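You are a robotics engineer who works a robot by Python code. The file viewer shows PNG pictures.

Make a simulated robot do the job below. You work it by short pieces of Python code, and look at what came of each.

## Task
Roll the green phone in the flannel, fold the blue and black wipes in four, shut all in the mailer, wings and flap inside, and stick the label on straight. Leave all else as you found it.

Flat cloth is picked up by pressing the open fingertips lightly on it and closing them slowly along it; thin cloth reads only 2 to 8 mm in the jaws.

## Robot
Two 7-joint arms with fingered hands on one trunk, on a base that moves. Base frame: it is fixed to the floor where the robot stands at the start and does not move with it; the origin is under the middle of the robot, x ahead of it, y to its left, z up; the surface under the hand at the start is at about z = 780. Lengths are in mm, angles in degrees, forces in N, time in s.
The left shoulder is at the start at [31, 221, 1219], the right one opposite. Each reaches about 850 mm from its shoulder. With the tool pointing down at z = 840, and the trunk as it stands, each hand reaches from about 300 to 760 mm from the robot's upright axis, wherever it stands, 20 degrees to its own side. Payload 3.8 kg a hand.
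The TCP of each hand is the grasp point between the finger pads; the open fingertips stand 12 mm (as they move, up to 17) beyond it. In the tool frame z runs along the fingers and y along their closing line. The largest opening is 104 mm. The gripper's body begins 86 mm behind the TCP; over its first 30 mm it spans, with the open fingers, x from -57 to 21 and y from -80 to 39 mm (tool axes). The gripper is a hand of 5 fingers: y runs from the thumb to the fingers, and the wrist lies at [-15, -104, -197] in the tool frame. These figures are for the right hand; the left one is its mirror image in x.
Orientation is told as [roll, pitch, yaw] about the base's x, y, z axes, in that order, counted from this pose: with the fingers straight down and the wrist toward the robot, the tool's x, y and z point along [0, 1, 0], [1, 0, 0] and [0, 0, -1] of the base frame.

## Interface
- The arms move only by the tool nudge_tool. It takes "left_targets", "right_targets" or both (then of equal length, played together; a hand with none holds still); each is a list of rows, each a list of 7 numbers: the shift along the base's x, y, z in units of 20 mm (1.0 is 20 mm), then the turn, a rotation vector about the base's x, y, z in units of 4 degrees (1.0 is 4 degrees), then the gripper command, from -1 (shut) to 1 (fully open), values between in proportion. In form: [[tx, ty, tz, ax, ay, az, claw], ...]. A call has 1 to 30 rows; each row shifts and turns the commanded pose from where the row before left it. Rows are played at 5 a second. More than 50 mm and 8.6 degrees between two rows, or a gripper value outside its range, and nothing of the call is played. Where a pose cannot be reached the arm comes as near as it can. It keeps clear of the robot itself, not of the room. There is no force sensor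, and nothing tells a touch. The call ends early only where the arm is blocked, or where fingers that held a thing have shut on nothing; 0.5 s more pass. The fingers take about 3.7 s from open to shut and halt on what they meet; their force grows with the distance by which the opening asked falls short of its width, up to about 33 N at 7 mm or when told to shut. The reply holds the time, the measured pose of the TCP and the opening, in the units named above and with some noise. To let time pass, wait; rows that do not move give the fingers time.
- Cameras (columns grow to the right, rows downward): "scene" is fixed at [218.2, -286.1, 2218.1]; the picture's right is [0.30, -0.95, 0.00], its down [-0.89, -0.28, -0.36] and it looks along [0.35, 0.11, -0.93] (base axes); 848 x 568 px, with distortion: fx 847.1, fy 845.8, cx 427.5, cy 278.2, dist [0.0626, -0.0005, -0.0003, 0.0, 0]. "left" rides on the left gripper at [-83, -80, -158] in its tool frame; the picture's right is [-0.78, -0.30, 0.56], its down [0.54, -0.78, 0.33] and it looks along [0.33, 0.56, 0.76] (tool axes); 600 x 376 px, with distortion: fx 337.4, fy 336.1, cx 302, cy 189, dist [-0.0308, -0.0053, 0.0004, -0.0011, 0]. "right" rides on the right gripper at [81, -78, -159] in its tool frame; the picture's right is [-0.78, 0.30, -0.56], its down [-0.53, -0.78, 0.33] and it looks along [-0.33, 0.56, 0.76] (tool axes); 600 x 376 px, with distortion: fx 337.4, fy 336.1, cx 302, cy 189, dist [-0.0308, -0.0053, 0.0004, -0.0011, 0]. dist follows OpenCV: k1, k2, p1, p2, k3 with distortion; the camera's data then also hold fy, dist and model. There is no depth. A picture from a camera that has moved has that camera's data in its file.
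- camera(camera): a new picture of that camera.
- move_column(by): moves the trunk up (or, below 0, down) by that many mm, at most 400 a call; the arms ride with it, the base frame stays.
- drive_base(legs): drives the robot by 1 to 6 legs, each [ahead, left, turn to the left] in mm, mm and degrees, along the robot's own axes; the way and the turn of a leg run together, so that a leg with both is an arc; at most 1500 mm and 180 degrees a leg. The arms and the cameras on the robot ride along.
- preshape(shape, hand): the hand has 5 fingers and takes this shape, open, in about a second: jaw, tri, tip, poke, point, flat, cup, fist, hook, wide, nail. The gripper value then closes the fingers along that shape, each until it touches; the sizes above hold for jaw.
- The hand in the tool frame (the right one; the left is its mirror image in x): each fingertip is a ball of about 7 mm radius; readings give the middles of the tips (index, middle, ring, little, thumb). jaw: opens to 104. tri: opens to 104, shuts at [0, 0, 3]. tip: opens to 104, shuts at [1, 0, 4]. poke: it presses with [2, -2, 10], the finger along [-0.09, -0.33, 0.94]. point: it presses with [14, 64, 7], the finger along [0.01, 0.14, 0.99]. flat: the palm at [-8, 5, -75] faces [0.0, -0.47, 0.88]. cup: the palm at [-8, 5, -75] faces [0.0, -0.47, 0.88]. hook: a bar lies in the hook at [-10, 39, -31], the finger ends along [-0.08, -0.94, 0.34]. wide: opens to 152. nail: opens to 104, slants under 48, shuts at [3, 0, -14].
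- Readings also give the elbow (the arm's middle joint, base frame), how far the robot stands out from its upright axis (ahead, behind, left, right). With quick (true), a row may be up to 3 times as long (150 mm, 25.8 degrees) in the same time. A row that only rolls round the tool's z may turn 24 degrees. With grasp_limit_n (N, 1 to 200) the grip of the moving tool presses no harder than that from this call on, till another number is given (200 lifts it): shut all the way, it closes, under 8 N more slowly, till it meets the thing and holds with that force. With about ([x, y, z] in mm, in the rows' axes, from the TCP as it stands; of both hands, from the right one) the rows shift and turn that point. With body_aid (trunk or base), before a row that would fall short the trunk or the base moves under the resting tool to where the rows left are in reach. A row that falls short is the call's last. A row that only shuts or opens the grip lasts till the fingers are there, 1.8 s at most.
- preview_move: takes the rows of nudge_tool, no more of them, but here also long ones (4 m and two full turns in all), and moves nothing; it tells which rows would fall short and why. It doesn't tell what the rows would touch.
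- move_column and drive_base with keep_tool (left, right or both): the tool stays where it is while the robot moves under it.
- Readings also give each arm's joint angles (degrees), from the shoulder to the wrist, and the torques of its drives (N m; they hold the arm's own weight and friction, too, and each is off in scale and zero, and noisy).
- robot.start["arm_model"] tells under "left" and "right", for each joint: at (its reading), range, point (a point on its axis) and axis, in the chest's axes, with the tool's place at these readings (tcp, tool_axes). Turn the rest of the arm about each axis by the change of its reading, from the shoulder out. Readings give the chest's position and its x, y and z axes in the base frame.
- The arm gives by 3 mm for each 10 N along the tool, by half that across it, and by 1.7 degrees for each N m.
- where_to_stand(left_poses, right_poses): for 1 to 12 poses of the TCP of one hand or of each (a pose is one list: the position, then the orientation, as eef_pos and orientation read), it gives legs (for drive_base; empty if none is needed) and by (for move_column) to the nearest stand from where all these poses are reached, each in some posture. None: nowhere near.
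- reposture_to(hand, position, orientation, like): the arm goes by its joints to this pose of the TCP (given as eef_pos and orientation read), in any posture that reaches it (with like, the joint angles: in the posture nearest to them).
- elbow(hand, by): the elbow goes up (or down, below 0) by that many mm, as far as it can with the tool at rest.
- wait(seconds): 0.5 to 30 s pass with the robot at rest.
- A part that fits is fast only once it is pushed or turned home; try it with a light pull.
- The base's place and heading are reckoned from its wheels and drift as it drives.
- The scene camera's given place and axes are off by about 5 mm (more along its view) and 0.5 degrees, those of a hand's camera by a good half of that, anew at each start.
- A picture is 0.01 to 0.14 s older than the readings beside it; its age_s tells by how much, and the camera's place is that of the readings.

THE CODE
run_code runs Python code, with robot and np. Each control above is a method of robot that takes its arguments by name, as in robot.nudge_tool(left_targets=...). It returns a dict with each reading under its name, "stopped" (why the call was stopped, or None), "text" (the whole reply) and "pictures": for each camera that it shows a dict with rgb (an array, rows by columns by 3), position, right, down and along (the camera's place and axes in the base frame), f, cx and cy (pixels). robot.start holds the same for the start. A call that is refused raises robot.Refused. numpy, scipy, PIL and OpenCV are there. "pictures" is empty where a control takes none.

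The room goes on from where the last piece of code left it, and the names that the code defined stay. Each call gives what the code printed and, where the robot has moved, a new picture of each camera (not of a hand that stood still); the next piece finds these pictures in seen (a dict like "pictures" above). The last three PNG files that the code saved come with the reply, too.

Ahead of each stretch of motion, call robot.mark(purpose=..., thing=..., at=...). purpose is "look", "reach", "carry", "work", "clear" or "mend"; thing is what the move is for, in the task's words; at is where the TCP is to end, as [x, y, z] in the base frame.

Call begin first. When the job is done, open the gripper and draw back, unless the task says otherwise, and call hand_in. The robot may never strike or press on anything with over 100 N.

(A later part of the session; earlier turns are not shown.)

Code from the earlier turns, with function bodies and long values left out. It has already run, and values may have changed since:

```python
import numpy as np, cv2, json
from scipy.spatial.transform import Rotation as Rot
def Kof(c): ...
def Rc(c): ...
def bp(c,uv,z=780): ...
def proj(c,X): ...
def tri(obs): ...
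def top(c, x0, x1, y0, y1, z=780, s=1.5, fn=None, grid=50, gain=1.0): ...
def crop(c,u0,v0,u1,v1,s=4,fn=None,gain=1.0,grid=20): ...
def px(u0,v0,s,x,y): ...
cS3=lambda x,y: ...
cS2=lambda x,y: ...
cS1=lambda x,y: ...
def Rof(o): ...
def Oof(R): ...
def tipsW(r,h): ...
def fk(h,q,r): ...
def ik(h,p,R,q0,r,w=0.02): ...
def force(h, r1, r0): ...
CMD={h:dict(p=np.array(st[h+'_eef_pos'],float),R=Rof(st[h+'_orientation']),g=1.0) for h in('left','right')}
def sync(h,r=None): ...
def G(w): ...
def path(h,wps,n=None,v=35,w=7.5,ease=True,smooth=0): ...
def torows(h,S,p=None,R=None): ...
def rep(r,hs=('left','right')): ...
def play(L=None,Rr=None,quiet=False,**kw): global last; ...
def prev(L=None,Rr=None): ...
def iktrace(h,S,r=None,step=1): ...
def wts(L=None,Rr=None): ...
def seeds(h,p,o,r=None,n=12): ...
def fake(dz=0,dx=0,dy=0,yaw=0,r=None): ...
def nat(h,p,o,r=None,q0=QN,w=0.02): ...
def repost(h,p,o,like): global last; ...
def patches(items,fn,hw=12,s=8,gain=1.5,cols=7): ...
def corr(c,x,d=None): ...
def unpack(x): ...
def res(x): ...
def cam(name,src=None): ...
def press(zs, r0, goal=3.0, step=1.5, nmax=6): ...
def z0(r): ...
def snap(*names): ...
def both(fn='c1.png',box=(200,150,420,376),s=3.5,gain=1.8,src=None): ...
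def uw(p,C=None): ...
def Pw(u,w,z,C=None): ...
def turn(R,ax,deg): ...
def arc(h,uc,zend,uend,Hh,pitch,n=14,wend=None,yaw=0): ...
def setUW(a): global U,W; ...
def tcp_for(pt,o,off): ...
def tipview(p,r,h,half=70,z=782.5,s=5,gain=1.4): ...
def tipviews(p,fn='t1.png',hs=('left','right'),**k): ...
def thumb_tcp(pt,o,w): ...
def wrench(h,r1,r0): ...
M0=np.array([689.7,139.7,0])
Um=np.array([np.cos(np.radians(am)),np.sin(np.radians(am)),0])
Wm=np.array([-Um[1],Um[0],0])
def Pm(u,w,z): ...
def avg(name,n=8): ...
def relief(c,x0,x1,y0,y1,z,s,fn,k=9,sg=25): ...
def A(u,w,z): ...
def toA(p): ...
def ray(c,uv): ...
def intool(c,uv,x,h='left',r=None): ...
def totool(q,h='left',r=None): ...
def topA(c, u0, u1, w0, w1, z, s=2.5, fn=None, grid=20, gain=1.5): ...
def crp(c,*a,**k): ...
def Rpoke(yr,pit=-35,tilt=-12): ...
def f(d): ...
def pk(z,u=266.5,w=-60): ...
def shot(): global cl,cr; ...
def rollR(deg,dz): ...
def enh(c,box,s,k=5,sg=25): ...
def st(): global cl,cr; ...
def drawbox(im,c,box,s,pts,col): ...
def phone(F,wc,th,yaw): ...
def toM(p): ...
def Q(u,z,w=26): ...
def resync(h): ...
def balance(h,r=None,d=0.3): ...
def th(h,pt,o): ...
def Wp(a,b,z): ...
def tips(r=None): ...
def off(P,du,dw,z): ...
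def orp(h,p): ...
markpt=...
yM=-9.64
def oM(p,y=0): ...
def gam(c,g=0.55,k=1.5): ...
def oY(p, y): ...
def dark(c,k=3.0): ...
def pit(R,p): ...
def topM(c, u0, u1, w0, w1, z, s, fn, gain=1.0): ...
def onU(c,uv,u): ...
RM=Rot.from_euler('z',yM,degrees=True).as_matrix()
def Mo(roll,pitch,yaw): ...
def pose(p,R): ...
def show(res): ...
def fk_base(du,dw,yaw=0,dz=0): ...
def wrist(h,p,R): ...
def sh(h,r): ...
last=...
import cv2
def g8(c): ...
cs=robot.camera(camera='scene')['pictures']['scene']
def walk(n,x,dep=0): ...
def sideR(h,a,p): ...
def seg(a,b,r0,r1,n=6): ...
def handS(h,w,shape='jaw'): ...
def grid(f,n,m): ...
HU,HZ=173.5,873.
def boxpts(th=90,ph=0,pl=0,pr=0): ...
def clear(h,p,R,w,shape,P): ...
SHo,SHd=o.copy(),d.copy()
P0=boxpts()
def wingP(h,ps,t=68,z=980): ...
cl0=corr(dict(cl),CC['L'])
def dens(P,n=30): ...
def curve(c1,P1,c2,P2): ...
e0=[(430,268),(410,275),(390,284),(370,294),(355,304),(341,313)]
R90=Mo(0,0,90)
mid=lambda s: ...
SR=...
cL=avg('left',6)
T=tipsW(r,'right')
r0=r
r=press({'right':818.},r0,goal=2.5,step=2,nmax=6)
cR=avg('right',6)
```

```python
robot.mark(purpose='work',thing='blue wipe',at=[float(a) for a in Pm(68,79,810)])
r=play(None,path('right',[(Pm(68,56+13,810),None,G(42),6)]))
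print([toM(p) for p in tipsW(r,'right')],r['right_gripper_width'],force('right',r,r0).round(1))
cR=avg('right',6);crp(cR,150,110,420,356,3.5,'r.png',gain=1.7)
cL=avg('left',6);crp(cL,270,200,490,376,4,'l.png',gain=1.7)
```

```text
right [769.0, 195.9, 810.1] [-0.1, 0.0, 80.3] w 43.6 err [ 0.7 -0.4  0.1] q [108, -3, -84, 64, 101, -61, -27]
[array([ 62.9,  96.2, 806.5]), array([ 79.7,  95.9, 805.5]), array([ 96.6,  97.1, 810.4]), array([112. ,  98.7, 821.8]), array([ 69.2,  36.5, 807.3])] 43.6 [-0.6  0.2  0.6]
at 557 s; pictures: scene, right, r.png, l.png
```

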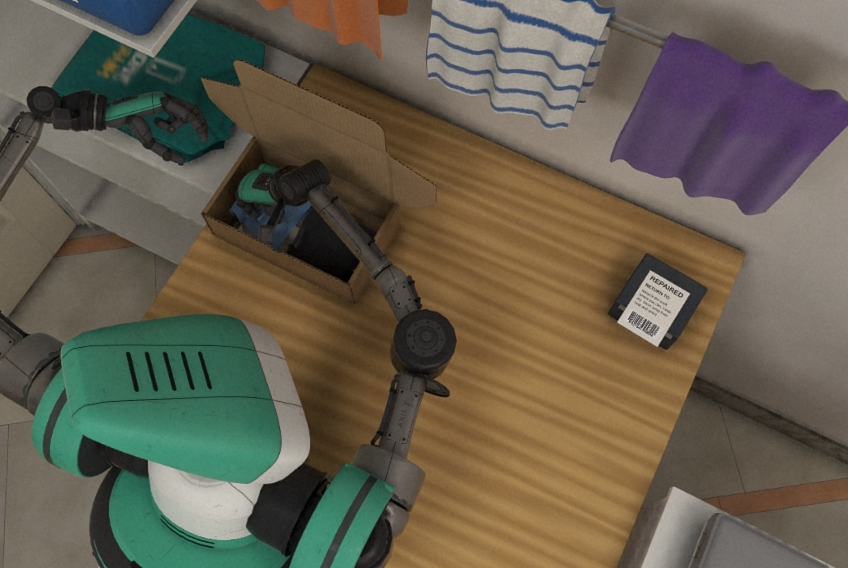

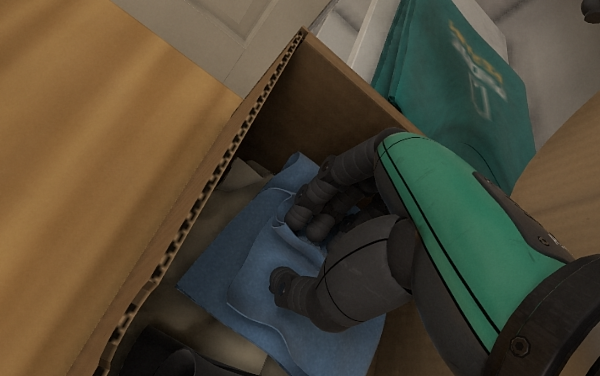

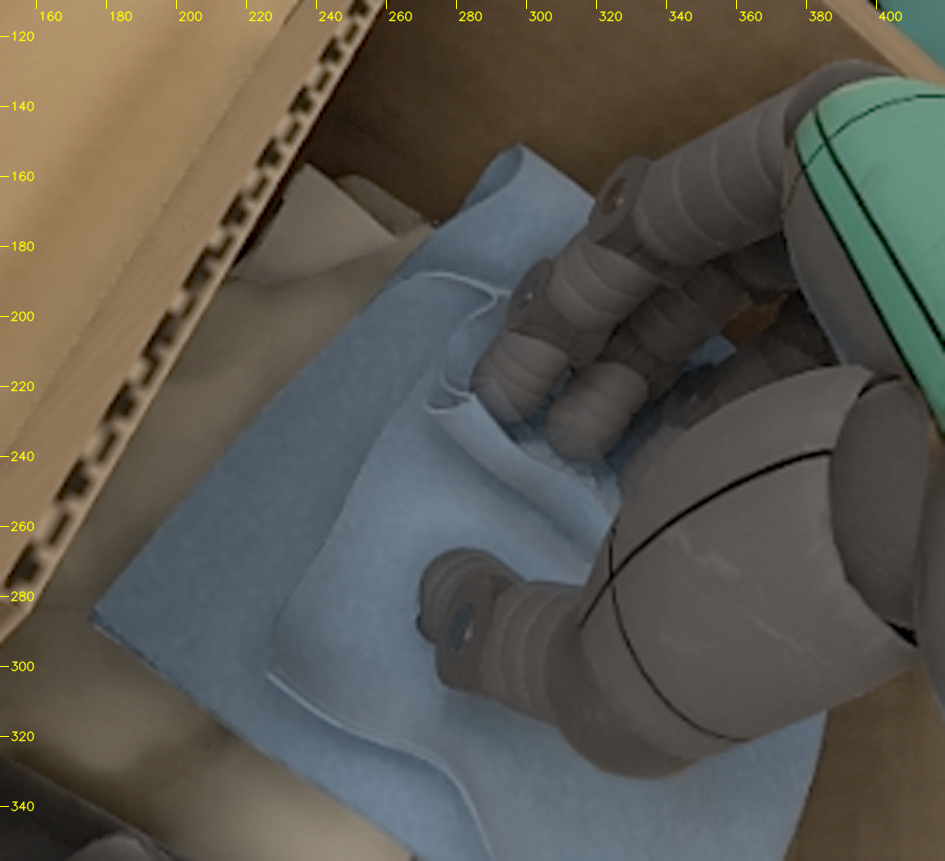

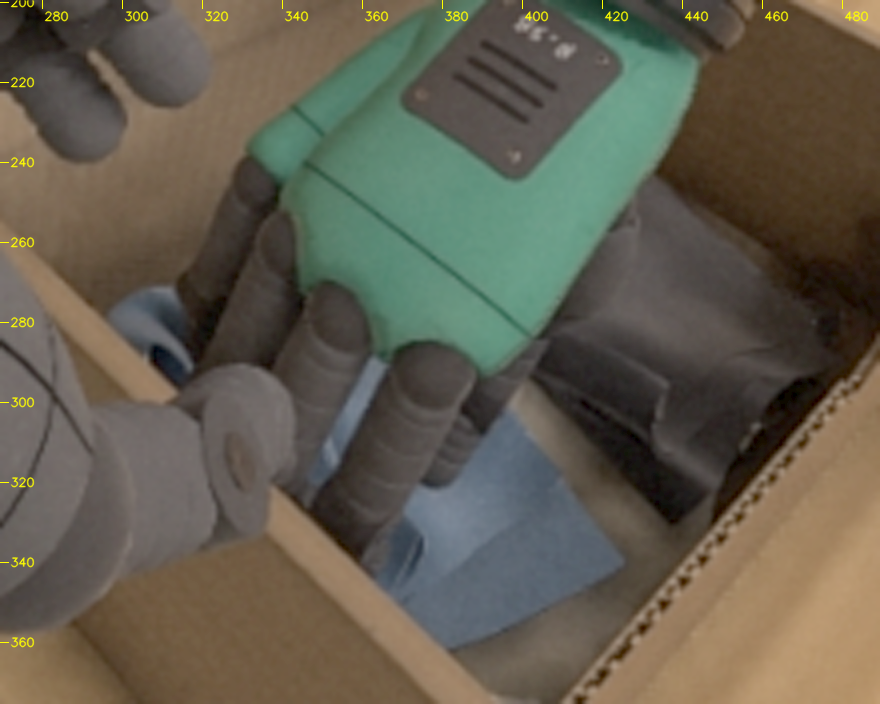

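```python
print(last['t'],toM(CMD['right']['p']),(CMD['right']['g']+1)*52)
r=play(None,path('right',[(Pm(68,81,809.5),None,G(62),5)]))
print([toM(p) for p in tipsW(r,'right')],r['right_gripper_width'],force('right',r,r0).round(1))
cR=avg('right',6);crp(cR,150,110,420,356,3.5,'r.png',gain=1.7)
```

```text
556.3 [ 68.  69. 810.] 42.0
right [770.6, 208.4, 809.9] [-0.1, 0.0, 80.3] w 64.0 err [0.3 0.2 0.4] q [108, -6, -84, 60, 101, -61, -27]
[array([ 62.8, 119.7, 806.2]), array([ 79.3, 123.1, 807.4]), array([ 96.3, 119.5, 809.1]), array([111.4, 121.8, 822. ]), array([ 68. ,  40.8, 807.2])] 64.0 [ 0.9  1.2 -1.2]
at 559 s; pictures: scene, right, r.png
```

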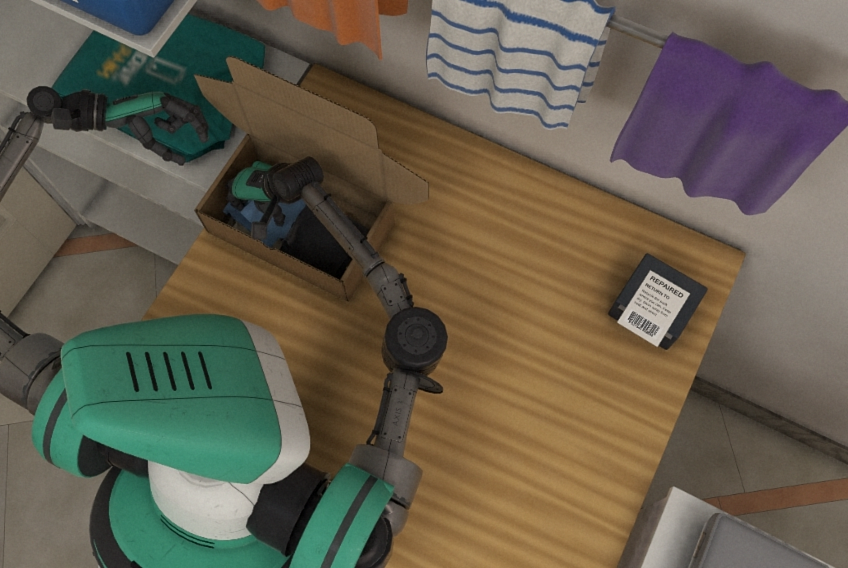

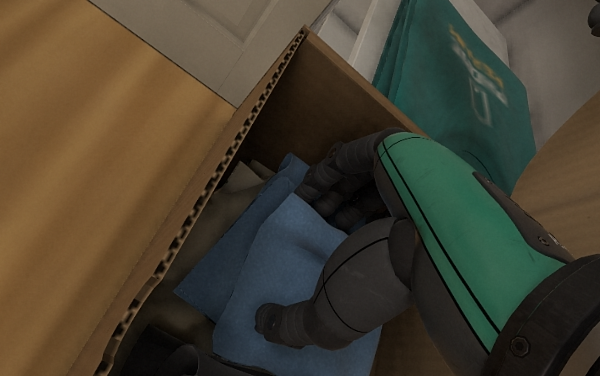

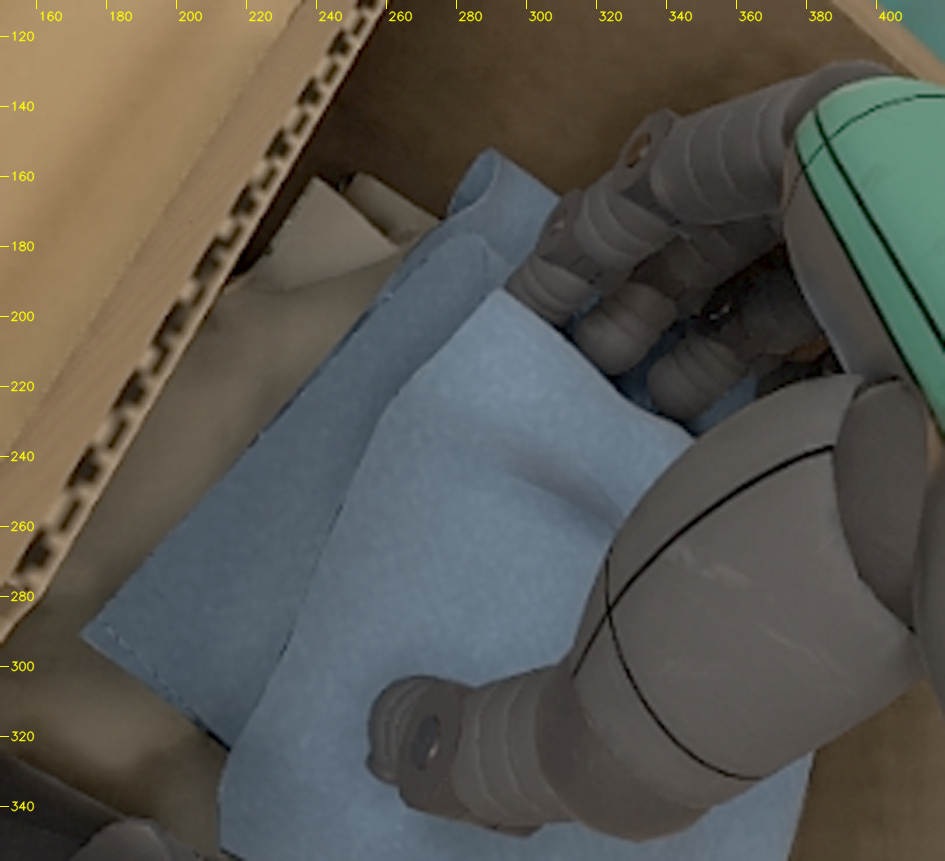

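```python
robot.mark(purpose='clear',thing='blue wipe',at=[float(a) for a in Pm(66,66,905)])
r=play(None,path('right',[(Pm(68,80,822),None,None,2),(Pm(68,77,850),None,None,2),(Pm(66,60,905),None,None,3)]))
cR=avg('right',6);crp(cR,120,130,390,376,3.5,'r.png',gain=1.7)
cL=avg('left',6);crp(cL,270,200,490,376,4,'l.png',gain=1.7)
cS=avg('scene',8);crp(cS,190,140,380,310,5,'s.png',gain=1.6)
```

```text
right [765.1, 187.2, 905.4] [-0.1, -0.1, 80.3] w 61.3 err [ 0.3 -0.6  0.4] q [121, -2, -85, 62, 113, -65, -26]
at 561 s; pictures: scene, right, r.png, l.png, s.png
```

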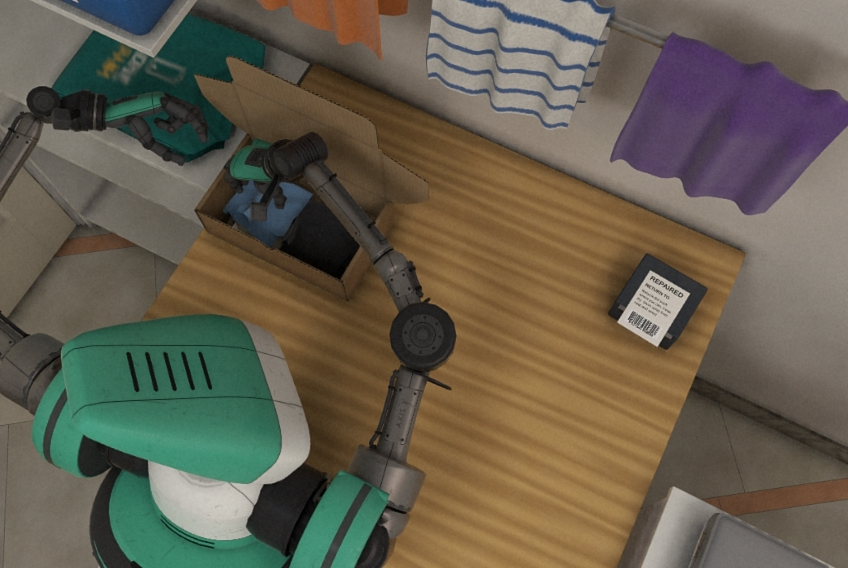

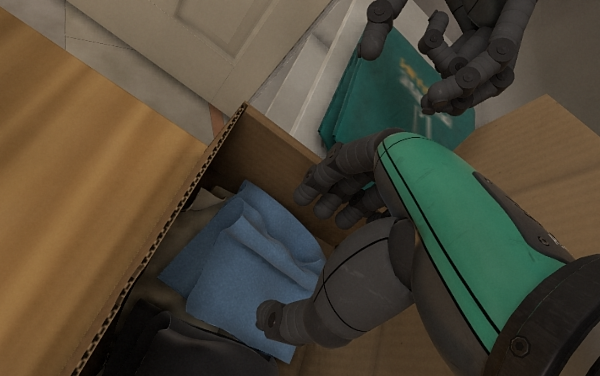

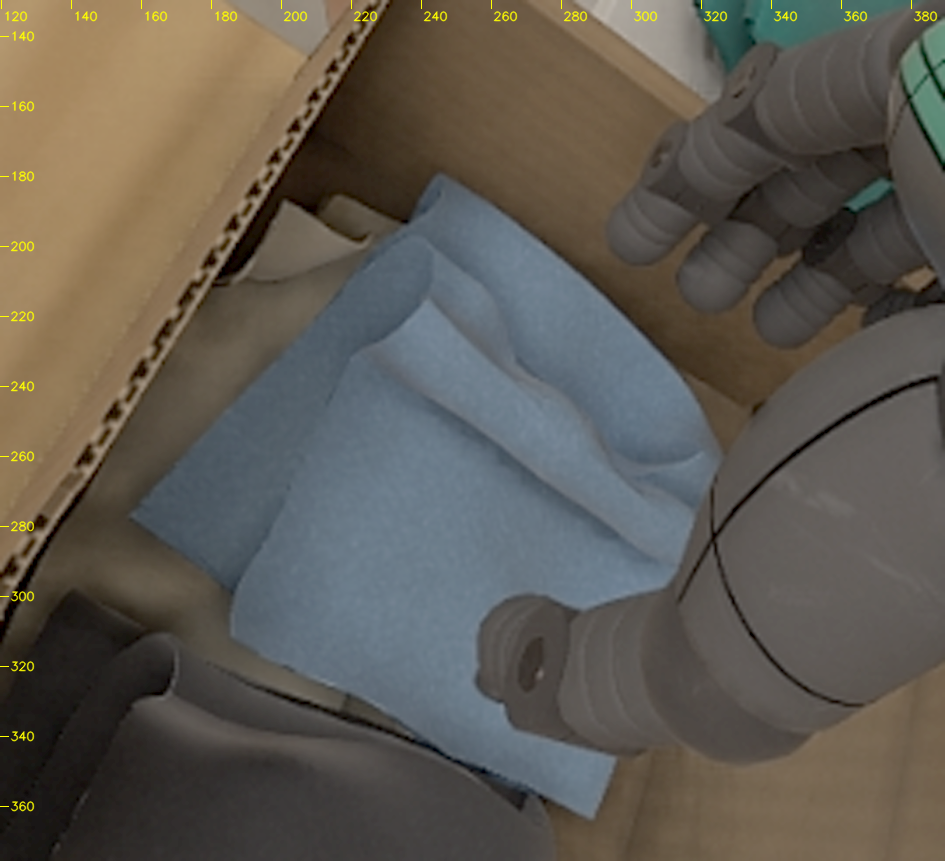

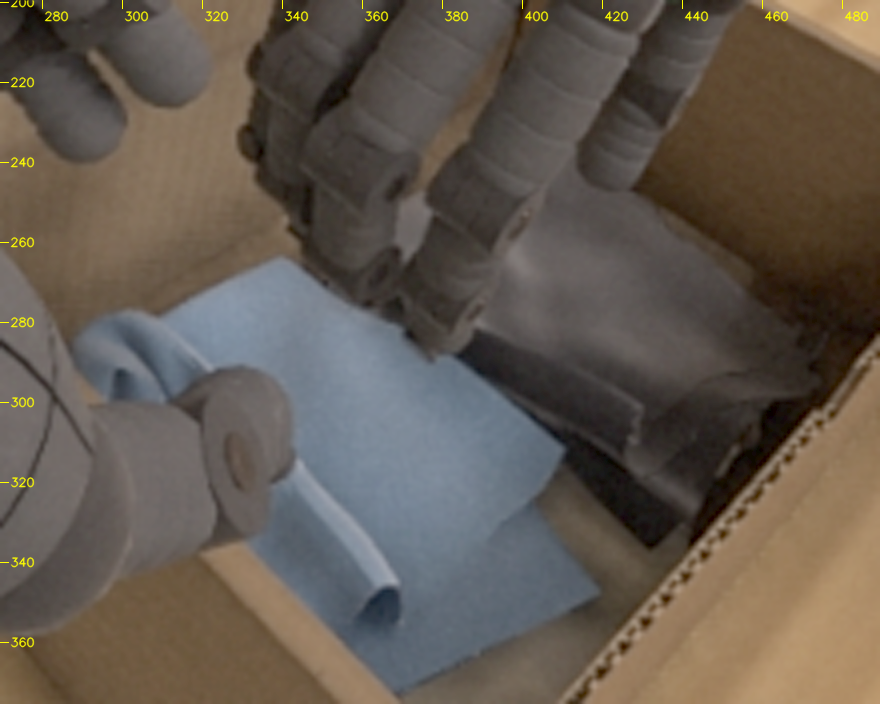

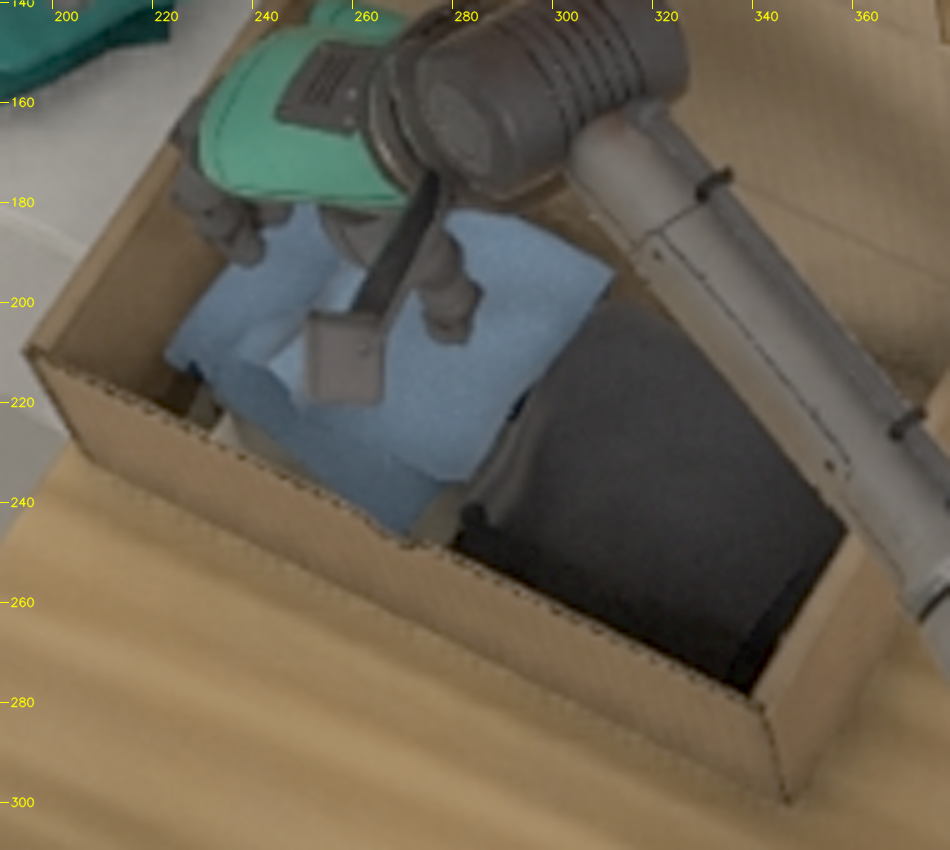

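```python
def match(c0,c1,uv,h=9,s=14):
    g=lambda c:cv2.resize(cv2.cvtColor(np.clip(c['rgb'],0,255).astype(np.float32),cv2.COLOR_RGB2GRAY),None,fx=4,fy=4,interpolation=cv2.INTER_CUBIC)
    a,b=g(c0),g(c1);u,v=uv
    T=a[4*(v-h):4*(v+h),4*(u-h):4*(u+h)];I=b[4*(v-h-s):4*(v+h+s),4*(u-h-s):4*(u+h+s)]
    m=cv2.matchTemplate(I,T,cv2.TM_CCOEFF_NORMED);j,i=np.unravel_index(m.argmax(),m.shape)
    return np.array([u+i/4-s,v+j/4-s]),m.max()
Pa=[];Pb=[]
for uv,z in(((205,213),875),((349,283),875),((354,299),785),((275,250),875),((238,64),1119),((378,126),1119),((433,190),990)):
    q,sc=match(cs,cS,uv);a=bp(cS,uv,z);b=bp(cS,q,z);print(uv,q,round(sc,2),toM(a),toM(b),(toM(b)-toM(a)).round(1))
    if sc>.8: Pa.append(toM(a)[:2]);Pb.append(toM(b)[:2])
Pa=np.array(Pa);Pb=np.array(Pb)
def fitrig(Pa,Pb):
    ca,cb=Pa.mean(0),Pb.mean(0);Hh=(Pa-ca).T@(Pb-cb);an=np.arctan2(Hh[0,1]-Hh[1,0],Hh[0,0]+Hh[1,1])
    Rz=np.array([[np.cos(an),-np.sin(an)],[np.sin(an),np.cos(an)]]);return np.degrees(an),cb-Rz@ca
print(fitrig(Pa,Pb))
for nm_,obs in(('ridge',[(cR,(242,215)),(cL,(367,346))]),('T1',[(cR,(186,311)),(cL,(411,312))]),('dark',[(cR,(157,277)),(cL,(419,347))])):
    X,e=tri(obs);print(nm_,toM(X),e)
print(toM(bp(cR,(238,197),812)),toM(bp(cR,(245,180),813)))
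print(toA(Pm(0,161,781)),toA(Pm(173,161,781)))
```

```text
(205, 213) [198.25 209.5 ] 0.93 [  1.9 140.2 875. ] [  2.2 154.1 875. ] [ 0.3 13.9  0. ]
(349, 283) [341.75 279.75] 0.98 [   1.6 -145.4  875. ] [   1.2 -131.6  875. ] [-0.4 13.8  0. ]
(354, 299) [346.75 295.75] 0.84 [   5.3 -144.6  785. ] [   4.8 -130.1  785. ] [-0.5 14.5  0. ]
(275, 250) [268.   246.75] 0.97 [ -3.1  -3.4 875. ] [ -3.3  10.4 875. ] [-0.2 13.8  0. ]
(238, 64) [230.5  60.5] 0.99 [ 166.   114.2 1119. ] [ 166.1  127.6 1119. ] [ 0.1 13.4  0. ]
(378, 126) [369.75 122.75] 0.99 [ 168.2 -126.5 1119. ] [ 167.5 -112.9 1119. ] [-0.7 13.6  0. ]
(433, 190) [425.25 187.  ] 0.88 [ 170.1 -218.   990. ] [ 169.3 -204.4  990. ] [-0.8 13.6  0. ]
(np.float64(-0.15895372137540184), array([-0.1620154 , 14.00191399]))
ridge [ 46.1 101.  825.8] [4.5, 4.5]
T1 [ 44.   20.8 809.9] [4.3, 4.3]
dark [ 17.4  36.4 792.6] [3.5, 3.5]
[ 44.3 121.1 812. ] [ 42.7 139.  813. ]
[656.1 414.9 781. ] [829.1 415.1 781. ]
at 561 s; pictures: none, as the robot has not moved
```

```python
def setM(ang,tr):
    global M0,Um,Wm,RM,yM
    M0=M0+tr[0]*Um+tr[1]*Wm;yM=yM+ang
    RM=Rot.from_euler('z',yM,degrees=True).as_matrix();Um=RM[:,0].copy();Wm=RM[:,1].copy()
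print(yM,RM.round(4));setM(-0.16,(-0.16,14.0));print(yM,M0)
o,d=SHo,SHd
PT={'left':15,'right':32}
def wingS(h,ps,a,g,n=1,t=66,z=978,p=None): return (wingP(h,ps,t,z),sideR(h,a,PT[h] if p is None else p),g,n)
Rl=sideR('left',15,PT['left']);Rr_=sideR('right',15,PT['right'])
preL=wingP('left',0,66,978)-52*Rl[:,2];preR=wingP('right',0,66,978)-56*Rr_[:,2]
R0=CMD['right']['R'];rv=Rot.from_matrix(Rr_@R0.T).as_rotvec();midR=lambda s:Rot.from_rotvec(rv*s).as_matrix()@R0
SR=path('right',[(Pm(58,0,935),midR(.12),None,2),(Pm(55,-150,985),midR(.6),None,7),(Pm(92,-262,1005),midR(.92),G(45),5),(preR,Rr_,G(45),3)],smooth=2)
R0l=CMD['left']['R'];rvl=Rot.from_matrix(Rl@R0l.T).as_rotvec();midL=lambda s:Rot.from_rotvec(rvl*s).as_matrix()@R0l
SL=path('left',[(Pm(95,258,986),midL(.8),G(45),12),(preL,Rl,G(45),5)],smooth=2)
for p,R,g in SR[::2]: print(toM(p),clear('right',p,R,(g+1)*52,'jaw',P0))
for p,R,g in SL[::3]: print(toM(p),clear('left',p,R,(g+1)*52,'tri',P0))
def ext(h,S,wps):
    sv=dict(CMD[h]);CMD[h].update(p=S[-1][0],R=S[-1][1],g=S[-1][2]);E=path(h,wps);CMD[h].update(sv);return S+E
for h,S in(('left',SL),('right',SR)):
    E=ext(h,S,[wingS(h,0,15,None,2)]+[wingS(h,ps,15+ps*.4,None,2) for ps in(25,50,75,100)]+[wingS(h,115,45,None,2)])
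    iktrace(h,E,step=2)
prev(SL,SR);
```

```text
-9.64 [[ 0.9859  0.1675  0.    ]
 [-0.1675  0.9859 -0.    ]
 [-0.      0.      1.    ]]
-9.8 [691.88665816 153.52910431   0.        ]
[ 62.2  23.2 919.5] {'lid': (49, 'palm'), 'flap': (51, 'palm'), 'wl': (86, 'f3'), 'wr': (84, 'wrist'), 'walls': (64, 'thumb'), 'shelf': 180}
[ 57.8 -21.3 941.7] {'lid': (45, 'palm'), 'flap': (45, 'palm'), 'wl': (135, 'f3'), 'wr': (76, 'palm'), 'walls': (67, 'thumb'), 'shelf': 214}
[ 56.7 -64.3 956.4] {'lid': (41, 'f3'), 'flap': (43, 'palm'), 'wl': (186, 'f0'), 'wr': (52, 'palm'), 'walls': (72, 'thumb'), 'shelf': 257}
[  55.9 -107.1  970.7] {'lid': (40, 'f3'), 'flap': (49, 'f3'), 'wl': (225, 'f0'), 'wr': (42, 'f3'), 'walls': (77, 'thumb'), 'shelf': 295}
[  57.9 -150.4  983.8] {'lid': (61, 'f2'), 'flap': (65, 'f1'), 'wl': (269, 'f0'), 'wr': (41, 'f3'), 'walls': (92, 'thumb'), 'shelf': 338}
[  69.8 -194.8  993. ] {'lid': (79, 'f0'), 'flap': (85, 'f0'), 'wl': (317, 'f0'), 'wr': (43, 'f3'), 'walls': (114, 'f2'), 'shelf': 381}
[  85.6 -237.9 1000.8] {'lid': (105, 'f0'), 'flap': (110, 'f0'), 'wl': (364, 'f0'), 'wr': (51, 'f0'), 'walls': (141, 'thumb'), 'shelf': 420}
[ 116.  -255.2 1005.7] {'lid': (115, 'f0'), 'flap': (119, 'f0'), 'wl': (383, 'f0'), 'wr': (36, 'f0'), 'walls': (155, 'thumb'), 'shelf': 436}
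[ 161.2 -246.9 1007.7] {'lid': (102, 'thumb'), 'flap': (108, 'thumb'), 'wl': (367, 'thumb'), 'wr': (27, 'f0'), 'walls': (151, 'thumb'), 'shelf': 425}
[ 66.  172.3 965.2] {'lid': (77, 'f1'), 'flap': (84, 'f0'), 'wl': (53, 'f1'), 'wr': (297, 'f0'), 'walls': (79, 'thumb'), 'shelf': 43}
[ 73.9 195.7 970.9] {'lid': (83, 'f0'), 'flap': (97, 'f0'), 'wl': (47, 'f1'), 'wr': (320, 'f0'), 'walls': (94, 'thumb'), 'shelf': 43}
[ 81.8 219.  976.6] {'lid': (93, 'f0'), 'flap': (105, 'f0'), 'wl': (50, 'f1'), 'wr': (344, 'f0'), 'walls': (111, 'thumb'), 'shelf': 44}
[ 89.7 242.4 982.2] {'lid': (109, 'f0'), 'flap': (119, 'f0'), 'wl': (51, 'f0'), 'wr': (369, 'f0'), 'walls': (129, 'thumb'), 'shelf': 46}
[108.8 255.7 987. ] {'lid': (117, 'f0'), 'flap': (125, 'f0'), 'wl': (41, 'f0'), 'wr': (384, 'f0'), 'walls': (141, 'thumb'), 'shelf': 43}
[147.4 251.2 990.4] {'lid': (110, 'f0'), 'flap': (118, 'f0'), 'wl': (24, 'f0'), 'wr': (373, 'thumb'), 'walls': (140, 'thumb'), 'shelf': 38}
0 [786. 312. 965.] [-51. -17. -29.] [ 73.  87. -43.  90. 153. -64. -18.] 0.0 0.0 elbow [427. 551. 985.]
2 [794. 327. 969.] [-55. -15. -24.] [ 72.  88. -43.  88. 155. -63. -15.] 0.0 0.0 elbow [420. 553. 989.]
4 [802. 341. 973.] [-59. -14. -18.] [ 71.  90. -44.  87. 158. -61. -13.] 0.0 0.0 elbow [415. 554. 993.]
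6 [810. 355. 977.] [-63. -11. -13.] [ 70.  91. -45.  86. 160. -59. -10.] 0.0 0.0 elbow [410. 556. 997.]
8 [818. 370. 980.] [-66.  -9.  -8.] [ 85.  92. -60.  85. 161. -57.  -6.] 0.0 0.0 elbow [405. 557. 997.]
10 [826. 384. 984.] [-69.  -6.  -4.] [ 94.  93. -69.  85. 161. -55.  -2.] 0.0 0.0 elbow [402. 557. 997.]
12 [843. 387. 987.] [-72.  -4.  -0.] [ 94.  91. -68.  83. 160. -53.   3.] 0.0 0.0 elbow [408. 556. 995.]
14 [867. 380. 989.] [-73.  -2.   3.] [ 95.  87. -68.  81. 156. -50.   8.] 0.0 0.0 elbow [426. 551. 990.]
16 [893. 372. 991.] [-75.   0.   5.] [ 96.  84. -68.  78. 153. -48.  13.] 0.0 0.0 elbow [444. 545. 986.]
18 [897. 322. 978.] [-75.   0.   5.] [ 95.  82. -69.  85. 151. -39.  16.] 0.0 0.0 elbow [450. 543. 983.]
20 [869. 321. 978.] [-75.   0.  15.] [ 93.  94. -70. 103. 142. -23.  29.] 0.0 0.0 elbow [397. 558. 997.]
22 [843. 307. 978.] [-75.   0.  25.] [ 81. 102. -61. 119.  95. -10.  82.] 0.0 0.0 elbow [ 360.  562. 1020.]
24 [826. 285. 978.] [-75.   0.  35.] [101. 102. -77. 131.  37. -25. 139.] 0.0 0.0 elbow [ 353.  564. 1002.]
26 [820. 257. 978.] [-75.   0.  45.] [103.  96. -78. 139.  23. -47. 156.] 0.0 0.0 elbow [384. 561. 997.]
28 [822. 240. 978.] [-75.   0.  35.] [102.  96. -78. 135.  30. -34. 147.] 0.0 0.0 elbow [383. 561. 997.]
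0 [757. 166. 920.] [ 3. -3. 75.] [121.   6. -85.  71. 113. -62. -18.] 0.0 0.0 elbow [ 554. -209. 1052.]
2 [745. 123. 942.] [ 9. -9. 62.] [122.  19. -85.  86. 112. -55.  -3.] 0.0 0.0 elbow [ 534. -278. 1054.]
4 [737.  81. 956.] [ 17. -13.  47.] [123.  32. -86.  98. 109. -47.  14.] 0.0 0.0 elbow [ 502. -335. 1054.]
6 [729.  38. 971.] [ 26. -14.  32.] [125.  44. -88. 109. 105. -41.  31.] 0.0 0.0 elbow [ 461. -380. 1053.]
8 [723.  -5. 984.] [ 36. -14.  17.] [128.  55. -90. 117.  98. -38.  50.] 0.0 0.0 elbow [ 417. -413. 1049.]
10 [728. -50. 993.] [ 44. -11.   3.] [129.  63. -91. 122.  92. -37.  65.] 0.0 0.0 elbow [ 379. -434. 1041.]
12 [ 736.  -95. 1001.] [ 51.  -7. -11.] [129.  70. -91. 124.  85. -38.  81.] 0.0 0.0 elbow [ 347. -446. 1032.]
14 [ 763. -118. 1006.] [ 56.  -3. -20.] [129.  69. -92. 121.  80. -39.  93.] 0.0 0.0 elbow [ 351. -445. 1033.]
16 [ 809. -117. 1008.] [ 58.   0. -25.] [128.  62. -92. 113.  75. -39. 101.] 0.0 0.0 elbow [ 385. -432. 1040.]
18 [829. -74. 978.] [ 58.   0. -25.] [124.  55. -93. 112.  63. -38. 112.] 0.0 0.0 elbow [ 421. -413. 1037.]
20 [802. -63. 978.] [ 58.   0. -35.] [124.  54. -92. 122.  49. -53. 132.] 0.0 0.0 elbow [ 423. -412. 1039.]
22 [783. -42. 978.] [ 58.   0. -45.] [126.  47. -91. 127.  43. -70. 147.] 0.0 0.0 elbow [ 448. -392. 1050.]
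24 [774. -15. 978.] [ 58.   0. -55.] [127.  36. -91. 125.  42. -87. 159.] 0.0 0.0 elbow [ 487. -349. 1066.]
26 [778.  13. 978.] [ 58.  -0. -65.] [ 128.   23.  -91.  118.   43. -100.  167.] 0.0 0.0 elbow [ 521. -291. 1077.]
28 [786.  29. 978.] [ 58.   0. -55.] [127.  26. -91. 119.  42. -89. 161.] 0.0 0.0 elbow [ 513. -309. 1072.]
every row is in reach
left fingertips at the last pose, as now bent (base frame): [[919.0, 368.0, 998.0], [918.0, 372.0, 981.0], [880.0, 430.0, 981.0], [878.0, 440.0, 972.0], [866.0, 366.0, 990.0]]
right fingertips at the last pose, as now bent (base frame): [[846.0, -127.0, 1010.0], [843.0, -136.0, 996.0], [838.0, -146.0, 983.0], [832.0, -165.0, 977.0], [775.0, -99.0, 1006.0]]
at 561 s; pictures: scene
```

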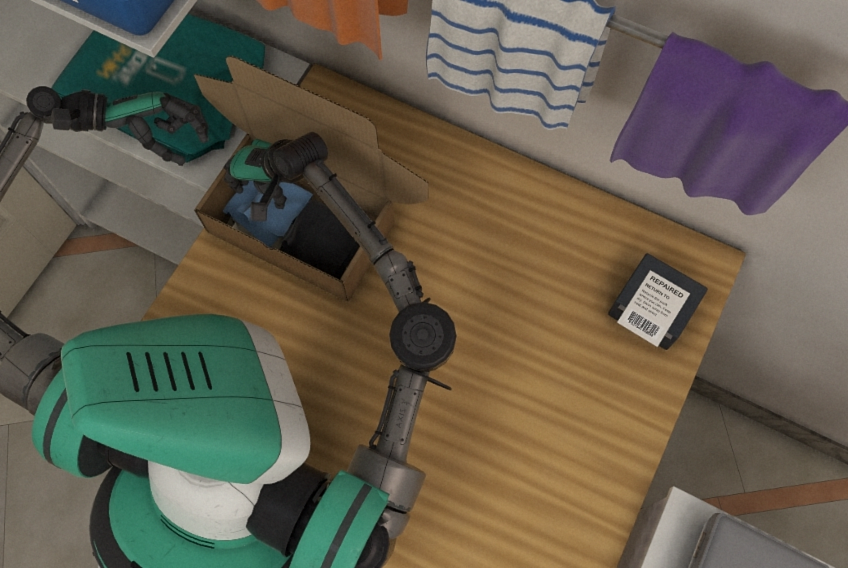

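```python
for pl in(25,30):
    PT={'left':pl,'right':28}
    Rl=sideR('left',15,PT['left']);Rr_=sideR('right',15,PT['right'])
    preL=wingP('left',0,66,976)-52*Rl[:,2];preR=wingP('right',0,66,976)-54*Rr_[:,2]
    rv=Rot.from_matrix(Rr_@R0.T).as_rotvec();rvl=Rot.from_matrix(Rl@R0l.T).as_rotvec()
    SR=path('right',[(Pm(58,0,935),midR(.12),None,2),(Pm(55,-150,985),midR(.6),None,7),(Pm(92,-262,1002),midR(.92),G(45),5),(preR,Rr_,G(45),3)],smooth=2)
    SL=path('left',[(Pm(95,255,990),midL(.8),G(45),12),(preL,Rl,G(45),5)],smooth=2)
    E=ext('left',SL,[wingS('left',0,15,None,2)]+[wingS('left',ps,15+ps*.36,None,2) for ps in(25,50,75)]+[wingS('left',115,40,None,4)])
    print(pl,[clear('left',p,R,45,'tri',P0)['shelf'] for p,R,g in E]);iktrace('left',E[14:],step=2)
E=ext('right',SR,[wingS('right',0,15,None,2)]+[wingS('right',ps,15+ps*.36,None,2) for ps in(25,50,75)]+[wingS('right',115,40,None,4)]);iktrace('right',E,step=3)
```

```text
25 [42, 41, 40, 39, 38, 37, 36, 36, 35, 35, 34, 31, 26, 21, 18, 14, 10, 17, 15, 32, 38, 43, 52, 58, 66, 67, 70, 72, 76]
0 [867. 377. 995.] [-64.  -2.   2.] [ 78.  85. -43.  82. 138. -54.  18.] 0.0 0.0 elbow [433. 549. 985.]
2 [893. 369. 998.] [-65.   0.   5.] [ 82.  80. -44.  79. 130. -54.  24.] 0.0 0.0 elbow [456. 540. 975.]
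4 [897. 322. 978.] [-65.   0.   5.] [ 80.  79. -46.  86. 127. -47.  29.] 0.0 0.0 elbow [459. 538. 970.]
6 [869. 321. 978.] [-65.   0.  14.] [ 77.  92. -48. 102. 122. -32.  43.] 0.0 0.0 elbow [ 406.  556. 1000.]
8 [843. 307. 978.] [-65.   0.  23.] [ 72. 101. -46. 116.  98. -22.  75.] 0.0 0.0 elbow [ 370.  560. 1028.]
10 [826. 285. 978.] [-65.   0.  32.] [ 77. 103. -49. 128.  61. -29. 117.] 0.0 0.0 elbow [ 361.  561. 1029.]
12 [824. 262. 978.] [-65.   0.  31.] [ 77.  99. -49. 130.  58. -32. 120.] 0.0 0.0 elbow [ 374.  561. 1020.]
14 [822. 240. 978.] [-65.   0.  30.] [ 78.  96. -48. 131.  55. -36. 121.] 0.0 0.0 elbow [ 389.  559. 1011.]
30 [42, 40, 39, 38, 36, 35, 34, 33, 32, 31, 29, 26, 19, 13, 9, 2, -3, 5, 11, 23, 29, 35, 44, 52, 60, 62, 64, 67, 71]
0 [867. 376. 997.] [-60.  -2.   2.] [ 81.  84. -43.  82. 131. -57.  21.] 0.0 0.0 elbow [438. 547. 985.]
2 [ 893.  367. 1002.] [-60.   0.   5.] [ 85.  78. -44.  79. 122. -58.  28.] 0.0 0.0 elbow [463. 537. 977.]
4 [897. 322. 978.] [-60.   0.   5.] [ 83.  78. -46.  86. 120. -50.  32.] 0.0 0.0 elbow [464. 536. 971.]
6 [869. 321. 978.] [-60.   0.  14.] [ 80.  90. -48. 102. 114. -38.  48.] 0.0 0.0 elbow [413. 555. 997.]
8 [843. 307. 978.] [-60.   0.  23.] [ 78.  98. -48. 116.  93. -31.  76.] 0.0 0.0 elbow [ 378.  560. 1018.]
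10 [826. 285. 978.] [-60.   0.  32.] [ 79. 100. -48. 127.  66. -37. 109.] 0.0 0.0 elbow [ 370.  561. 1022.]
12 [824. 262. 978.] [-60.   0.  31.] [ 79.  97. -47. 128.  63. -40. 112.] 0.0 0.0 elbow [ 385.  560. 1014.]
14 [822. 240. 978.] [-60.   0.  30.] [ 80.  93. -46. 130.  60. -43. 114.] 0.0 0.0 elbow [ 401.  557. 1005.]
0 [757. 166. 920.] [ 3. -3. 75.] [121.   6. -85.  71. 113. -62. -18.] 0.0 0.0 elbow [ 554. -210. 1051.]
3 [741. 102. 949.] [ 14. -12.  55.] [122.  26. -85.  93. 112. -50.   5.] 0.0 0.0 elbow [ 519. -309. 1050.]
6 [729.  38. 971.] [ 28. -16.  32.] [124.  45. -87. 109. 106. -40.  30.] 0.0 0.0 elbow [ 460. -383. 1047.]
9 [725. -27. 988.] [ 43. -14.   9.] [126.  60. -90. 120.  96. -34.  56.] 0.0 0.0 elbow [ 394. -428. 1039.]
12 [736. -95. 998.] [ 55.  -7. -11.] [127.  72. -91. 125.  85. -34.  81.] 0.0 0.0 elbow [ 341. -449. 1025.]
15 [ 785. -118. 1002.] [ 61.  -1. -22.] [126.  68. -92. 119.  74. -34. 100.] 0.0 0.0 elbow [ 361. -443. 1027.]
18 [829. -74. 978.] [ 62.   0. -25.] [121.  56. -92. 113.  59. -35. 115.] 0.0 0.0 elbow [ 417. -417. 1026.]
21 [793. -53. 978.] [ 62.   0. -38.] [121.  53. -89. 126.  40. -58. 142.] 0.0 0.0 elbow [ 428. -411. 1028.]
24 [774. -15. 978.] [ 62.   0. -52.] [122.  39. -89. 128.  36. -83. 158.] 0.0 0.0 elbow [ 481. -363. 1044.]
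27 [783.  18. 978.] [ 62.   0. -50.] [122.  33. -89. 124.  35. -83. 159.] 0.0 0.0 elbow [ 501. -338. 1047.]
28 [786.  29. 978.] [ 62.   0. -50.] [122.  31. -89. 122.  35. -83. 159.] 0.0 0.0 elbow [ 507. -329. 1048.]
at 561 s; pictures: none, as the robot has not moved
```

```python
PT={'left':25,'right':28}
Rl=sideR('left',15,PT['left']);Rr_=sideR('right',15,PT['right'])
preL=wingP('left',0,66,976)-46*Rl[:,2];preR=wingP('right',0,66,976)-50*Rr_[:,2]
rv=Rot.from_matrix(Rr_@R0.T).as_rotvec();rvl=Rot.from_matrix(Rl@R0l.T).as_rotvec()
SR=path('right',[(Pm(58,0,935),midR(.12),None,2),(Pm(55,-150,985),midR(.6),None,7),(Pm(92,-262,1002),midR(.92),G(45),5),(preR,Rr_,G(45),3)],smooth=2)
SL=path('left',[(Pm(95,255,988),midL(.8),G(45),12),(preL,Rl,G(45),5)],smooth=2)
print(min(clear('left',p,R,45,'tri',P0)['wl'] for p,R,g in SL),min(clear('right',p,R,45,'jaw',P0)['wr'] for p,R,g in SR))
robot.mark(purpose='reach',thing='mailer wings',at=[float(a) for a in wingP('right',0,66,976)])
r=play(SL,SR)
print(r['left_elbow'],r['right_elbow'])
cR=avg('right',4);cL=avg('left',4)
markpt(cR,[Pm(HU,-221,1002),Pm(HU,-221,944),Pm(HU,-135,1033),Pm(HU,-135,875),wingP('right',0,66,976)],(0,0,600,376),1.6,'r.png',1.6)
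markpt(cL,[Pm(HU,221,1002),Pm(HU,221,944),Pm(HU,135,1033),Pm(HU,135,875),wingP('left',0,66,976)],(0,0,600,376),1.6,'l.png',1.6)
```

```text
(17, 'f0') (22, 'f0')
left [893.9, 363.5, 994.4] [-65.2, 0.0, 5.0] w 43.2 err [ 0.6 -0.1 -1. ] q [80, 79, -43, 79, 130, -54, 24]
right [811.0, -114.5, 998.9] [62.0, -0.1, -24.7] w 44.5 err [ 0.9 -0.4 -0.6] q [125, 63, -93, 114, 70, -34, 105]
[456.0, 539.0, 974.1] [382.0, -435.0, 1032.1]
at 565 s; pictures: scene, right, left, r.png, l.png
```

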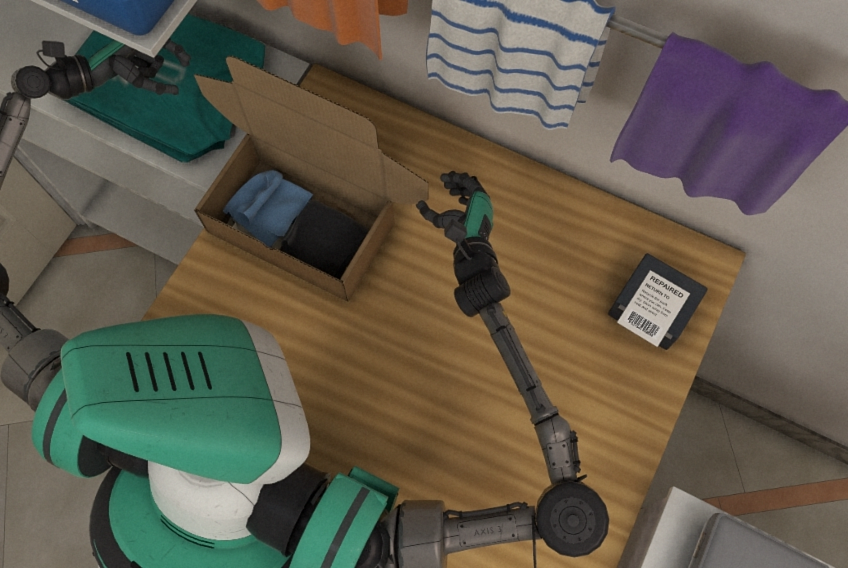

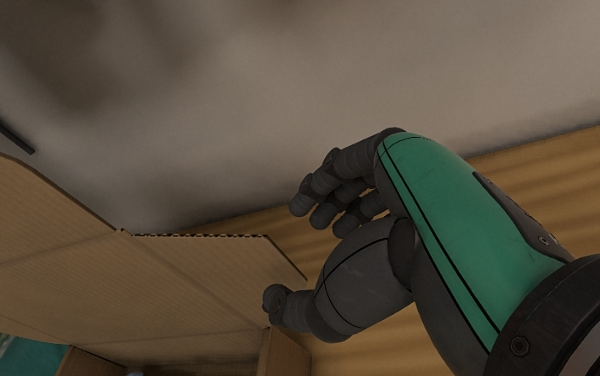

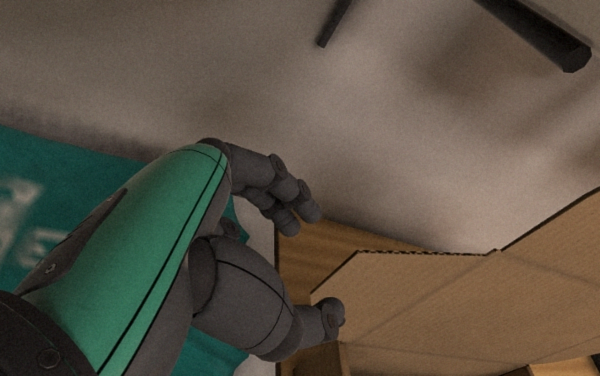

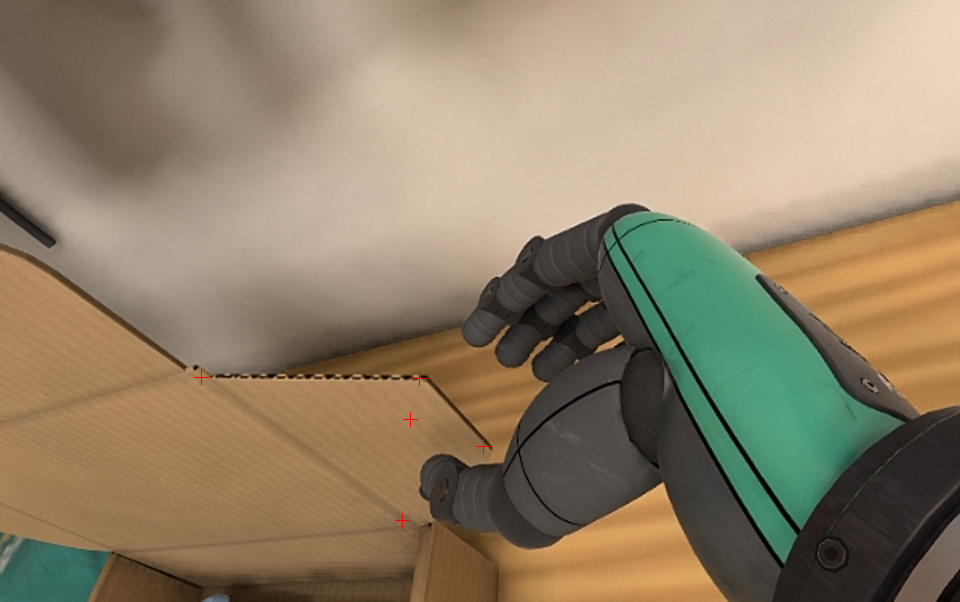

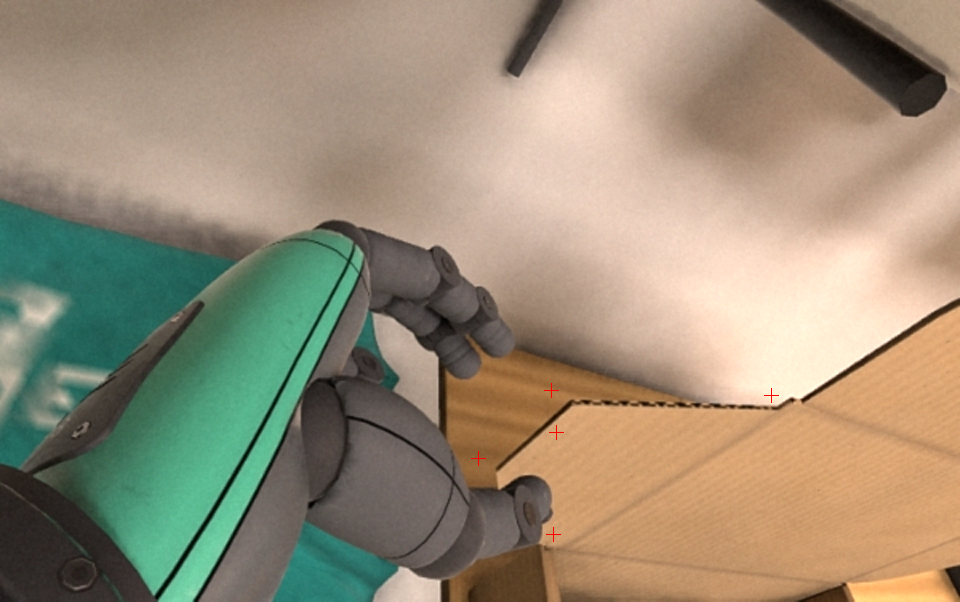

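```python
cS=avg('scene',8)
crp(cS,180,40,280,150,8,'s.png',gain=1.5)
crp(cL,290,230,540,376,4,'l.png',gain=1.5)
dd=ray(cL,(575,58))[0];oo=np.array(cL['position']);print('cam',toM(oo),toA(oo))
for t in(80,120,160,200): print(toA(oo+t*dd),toM(oo+t*dd))
for uv in((358,250),(311,293),(487,253),(495,249)): print(uv,onU(cL,uv,HU))
for uv in((266,235),(307,279),(133,235),(122,229)): print(uv,onU(cR,uv,HU))
```

```text
cam [  63.1  329.2 1135.5] [ 719.8  597.  1135.5]
[ 773.4  537.7 1136.7] [ 116.8  270.  1136.7]
[ 800.2  508.  1137.3] [ 143.7  240.3 1137.3]
[ 827.   478.3 1137.9] [ 170.5  210.7 1137.9]
[ 853.9  448.6 1138.5] [ 197.4  181.1 1138.5]
(358, 250) [173.5 208.8 999.2]
(311, 293) [173.5 207.5 937.8]
(487, 253) [ 173.5  124.3 1028.8]
(495, 249) [ 173.5  123.1 1034.4]
(266, 235) [ 173.5 -224.1 1002.2]
(307, 279) [ 173.5 -224.6  942.5]
(133, 235) [ 173.5 -140.8 1031.7]
(122, 229) [ 173.5 -138.9 1039.4]
at 565 s; pictures: s.png, l.png
```

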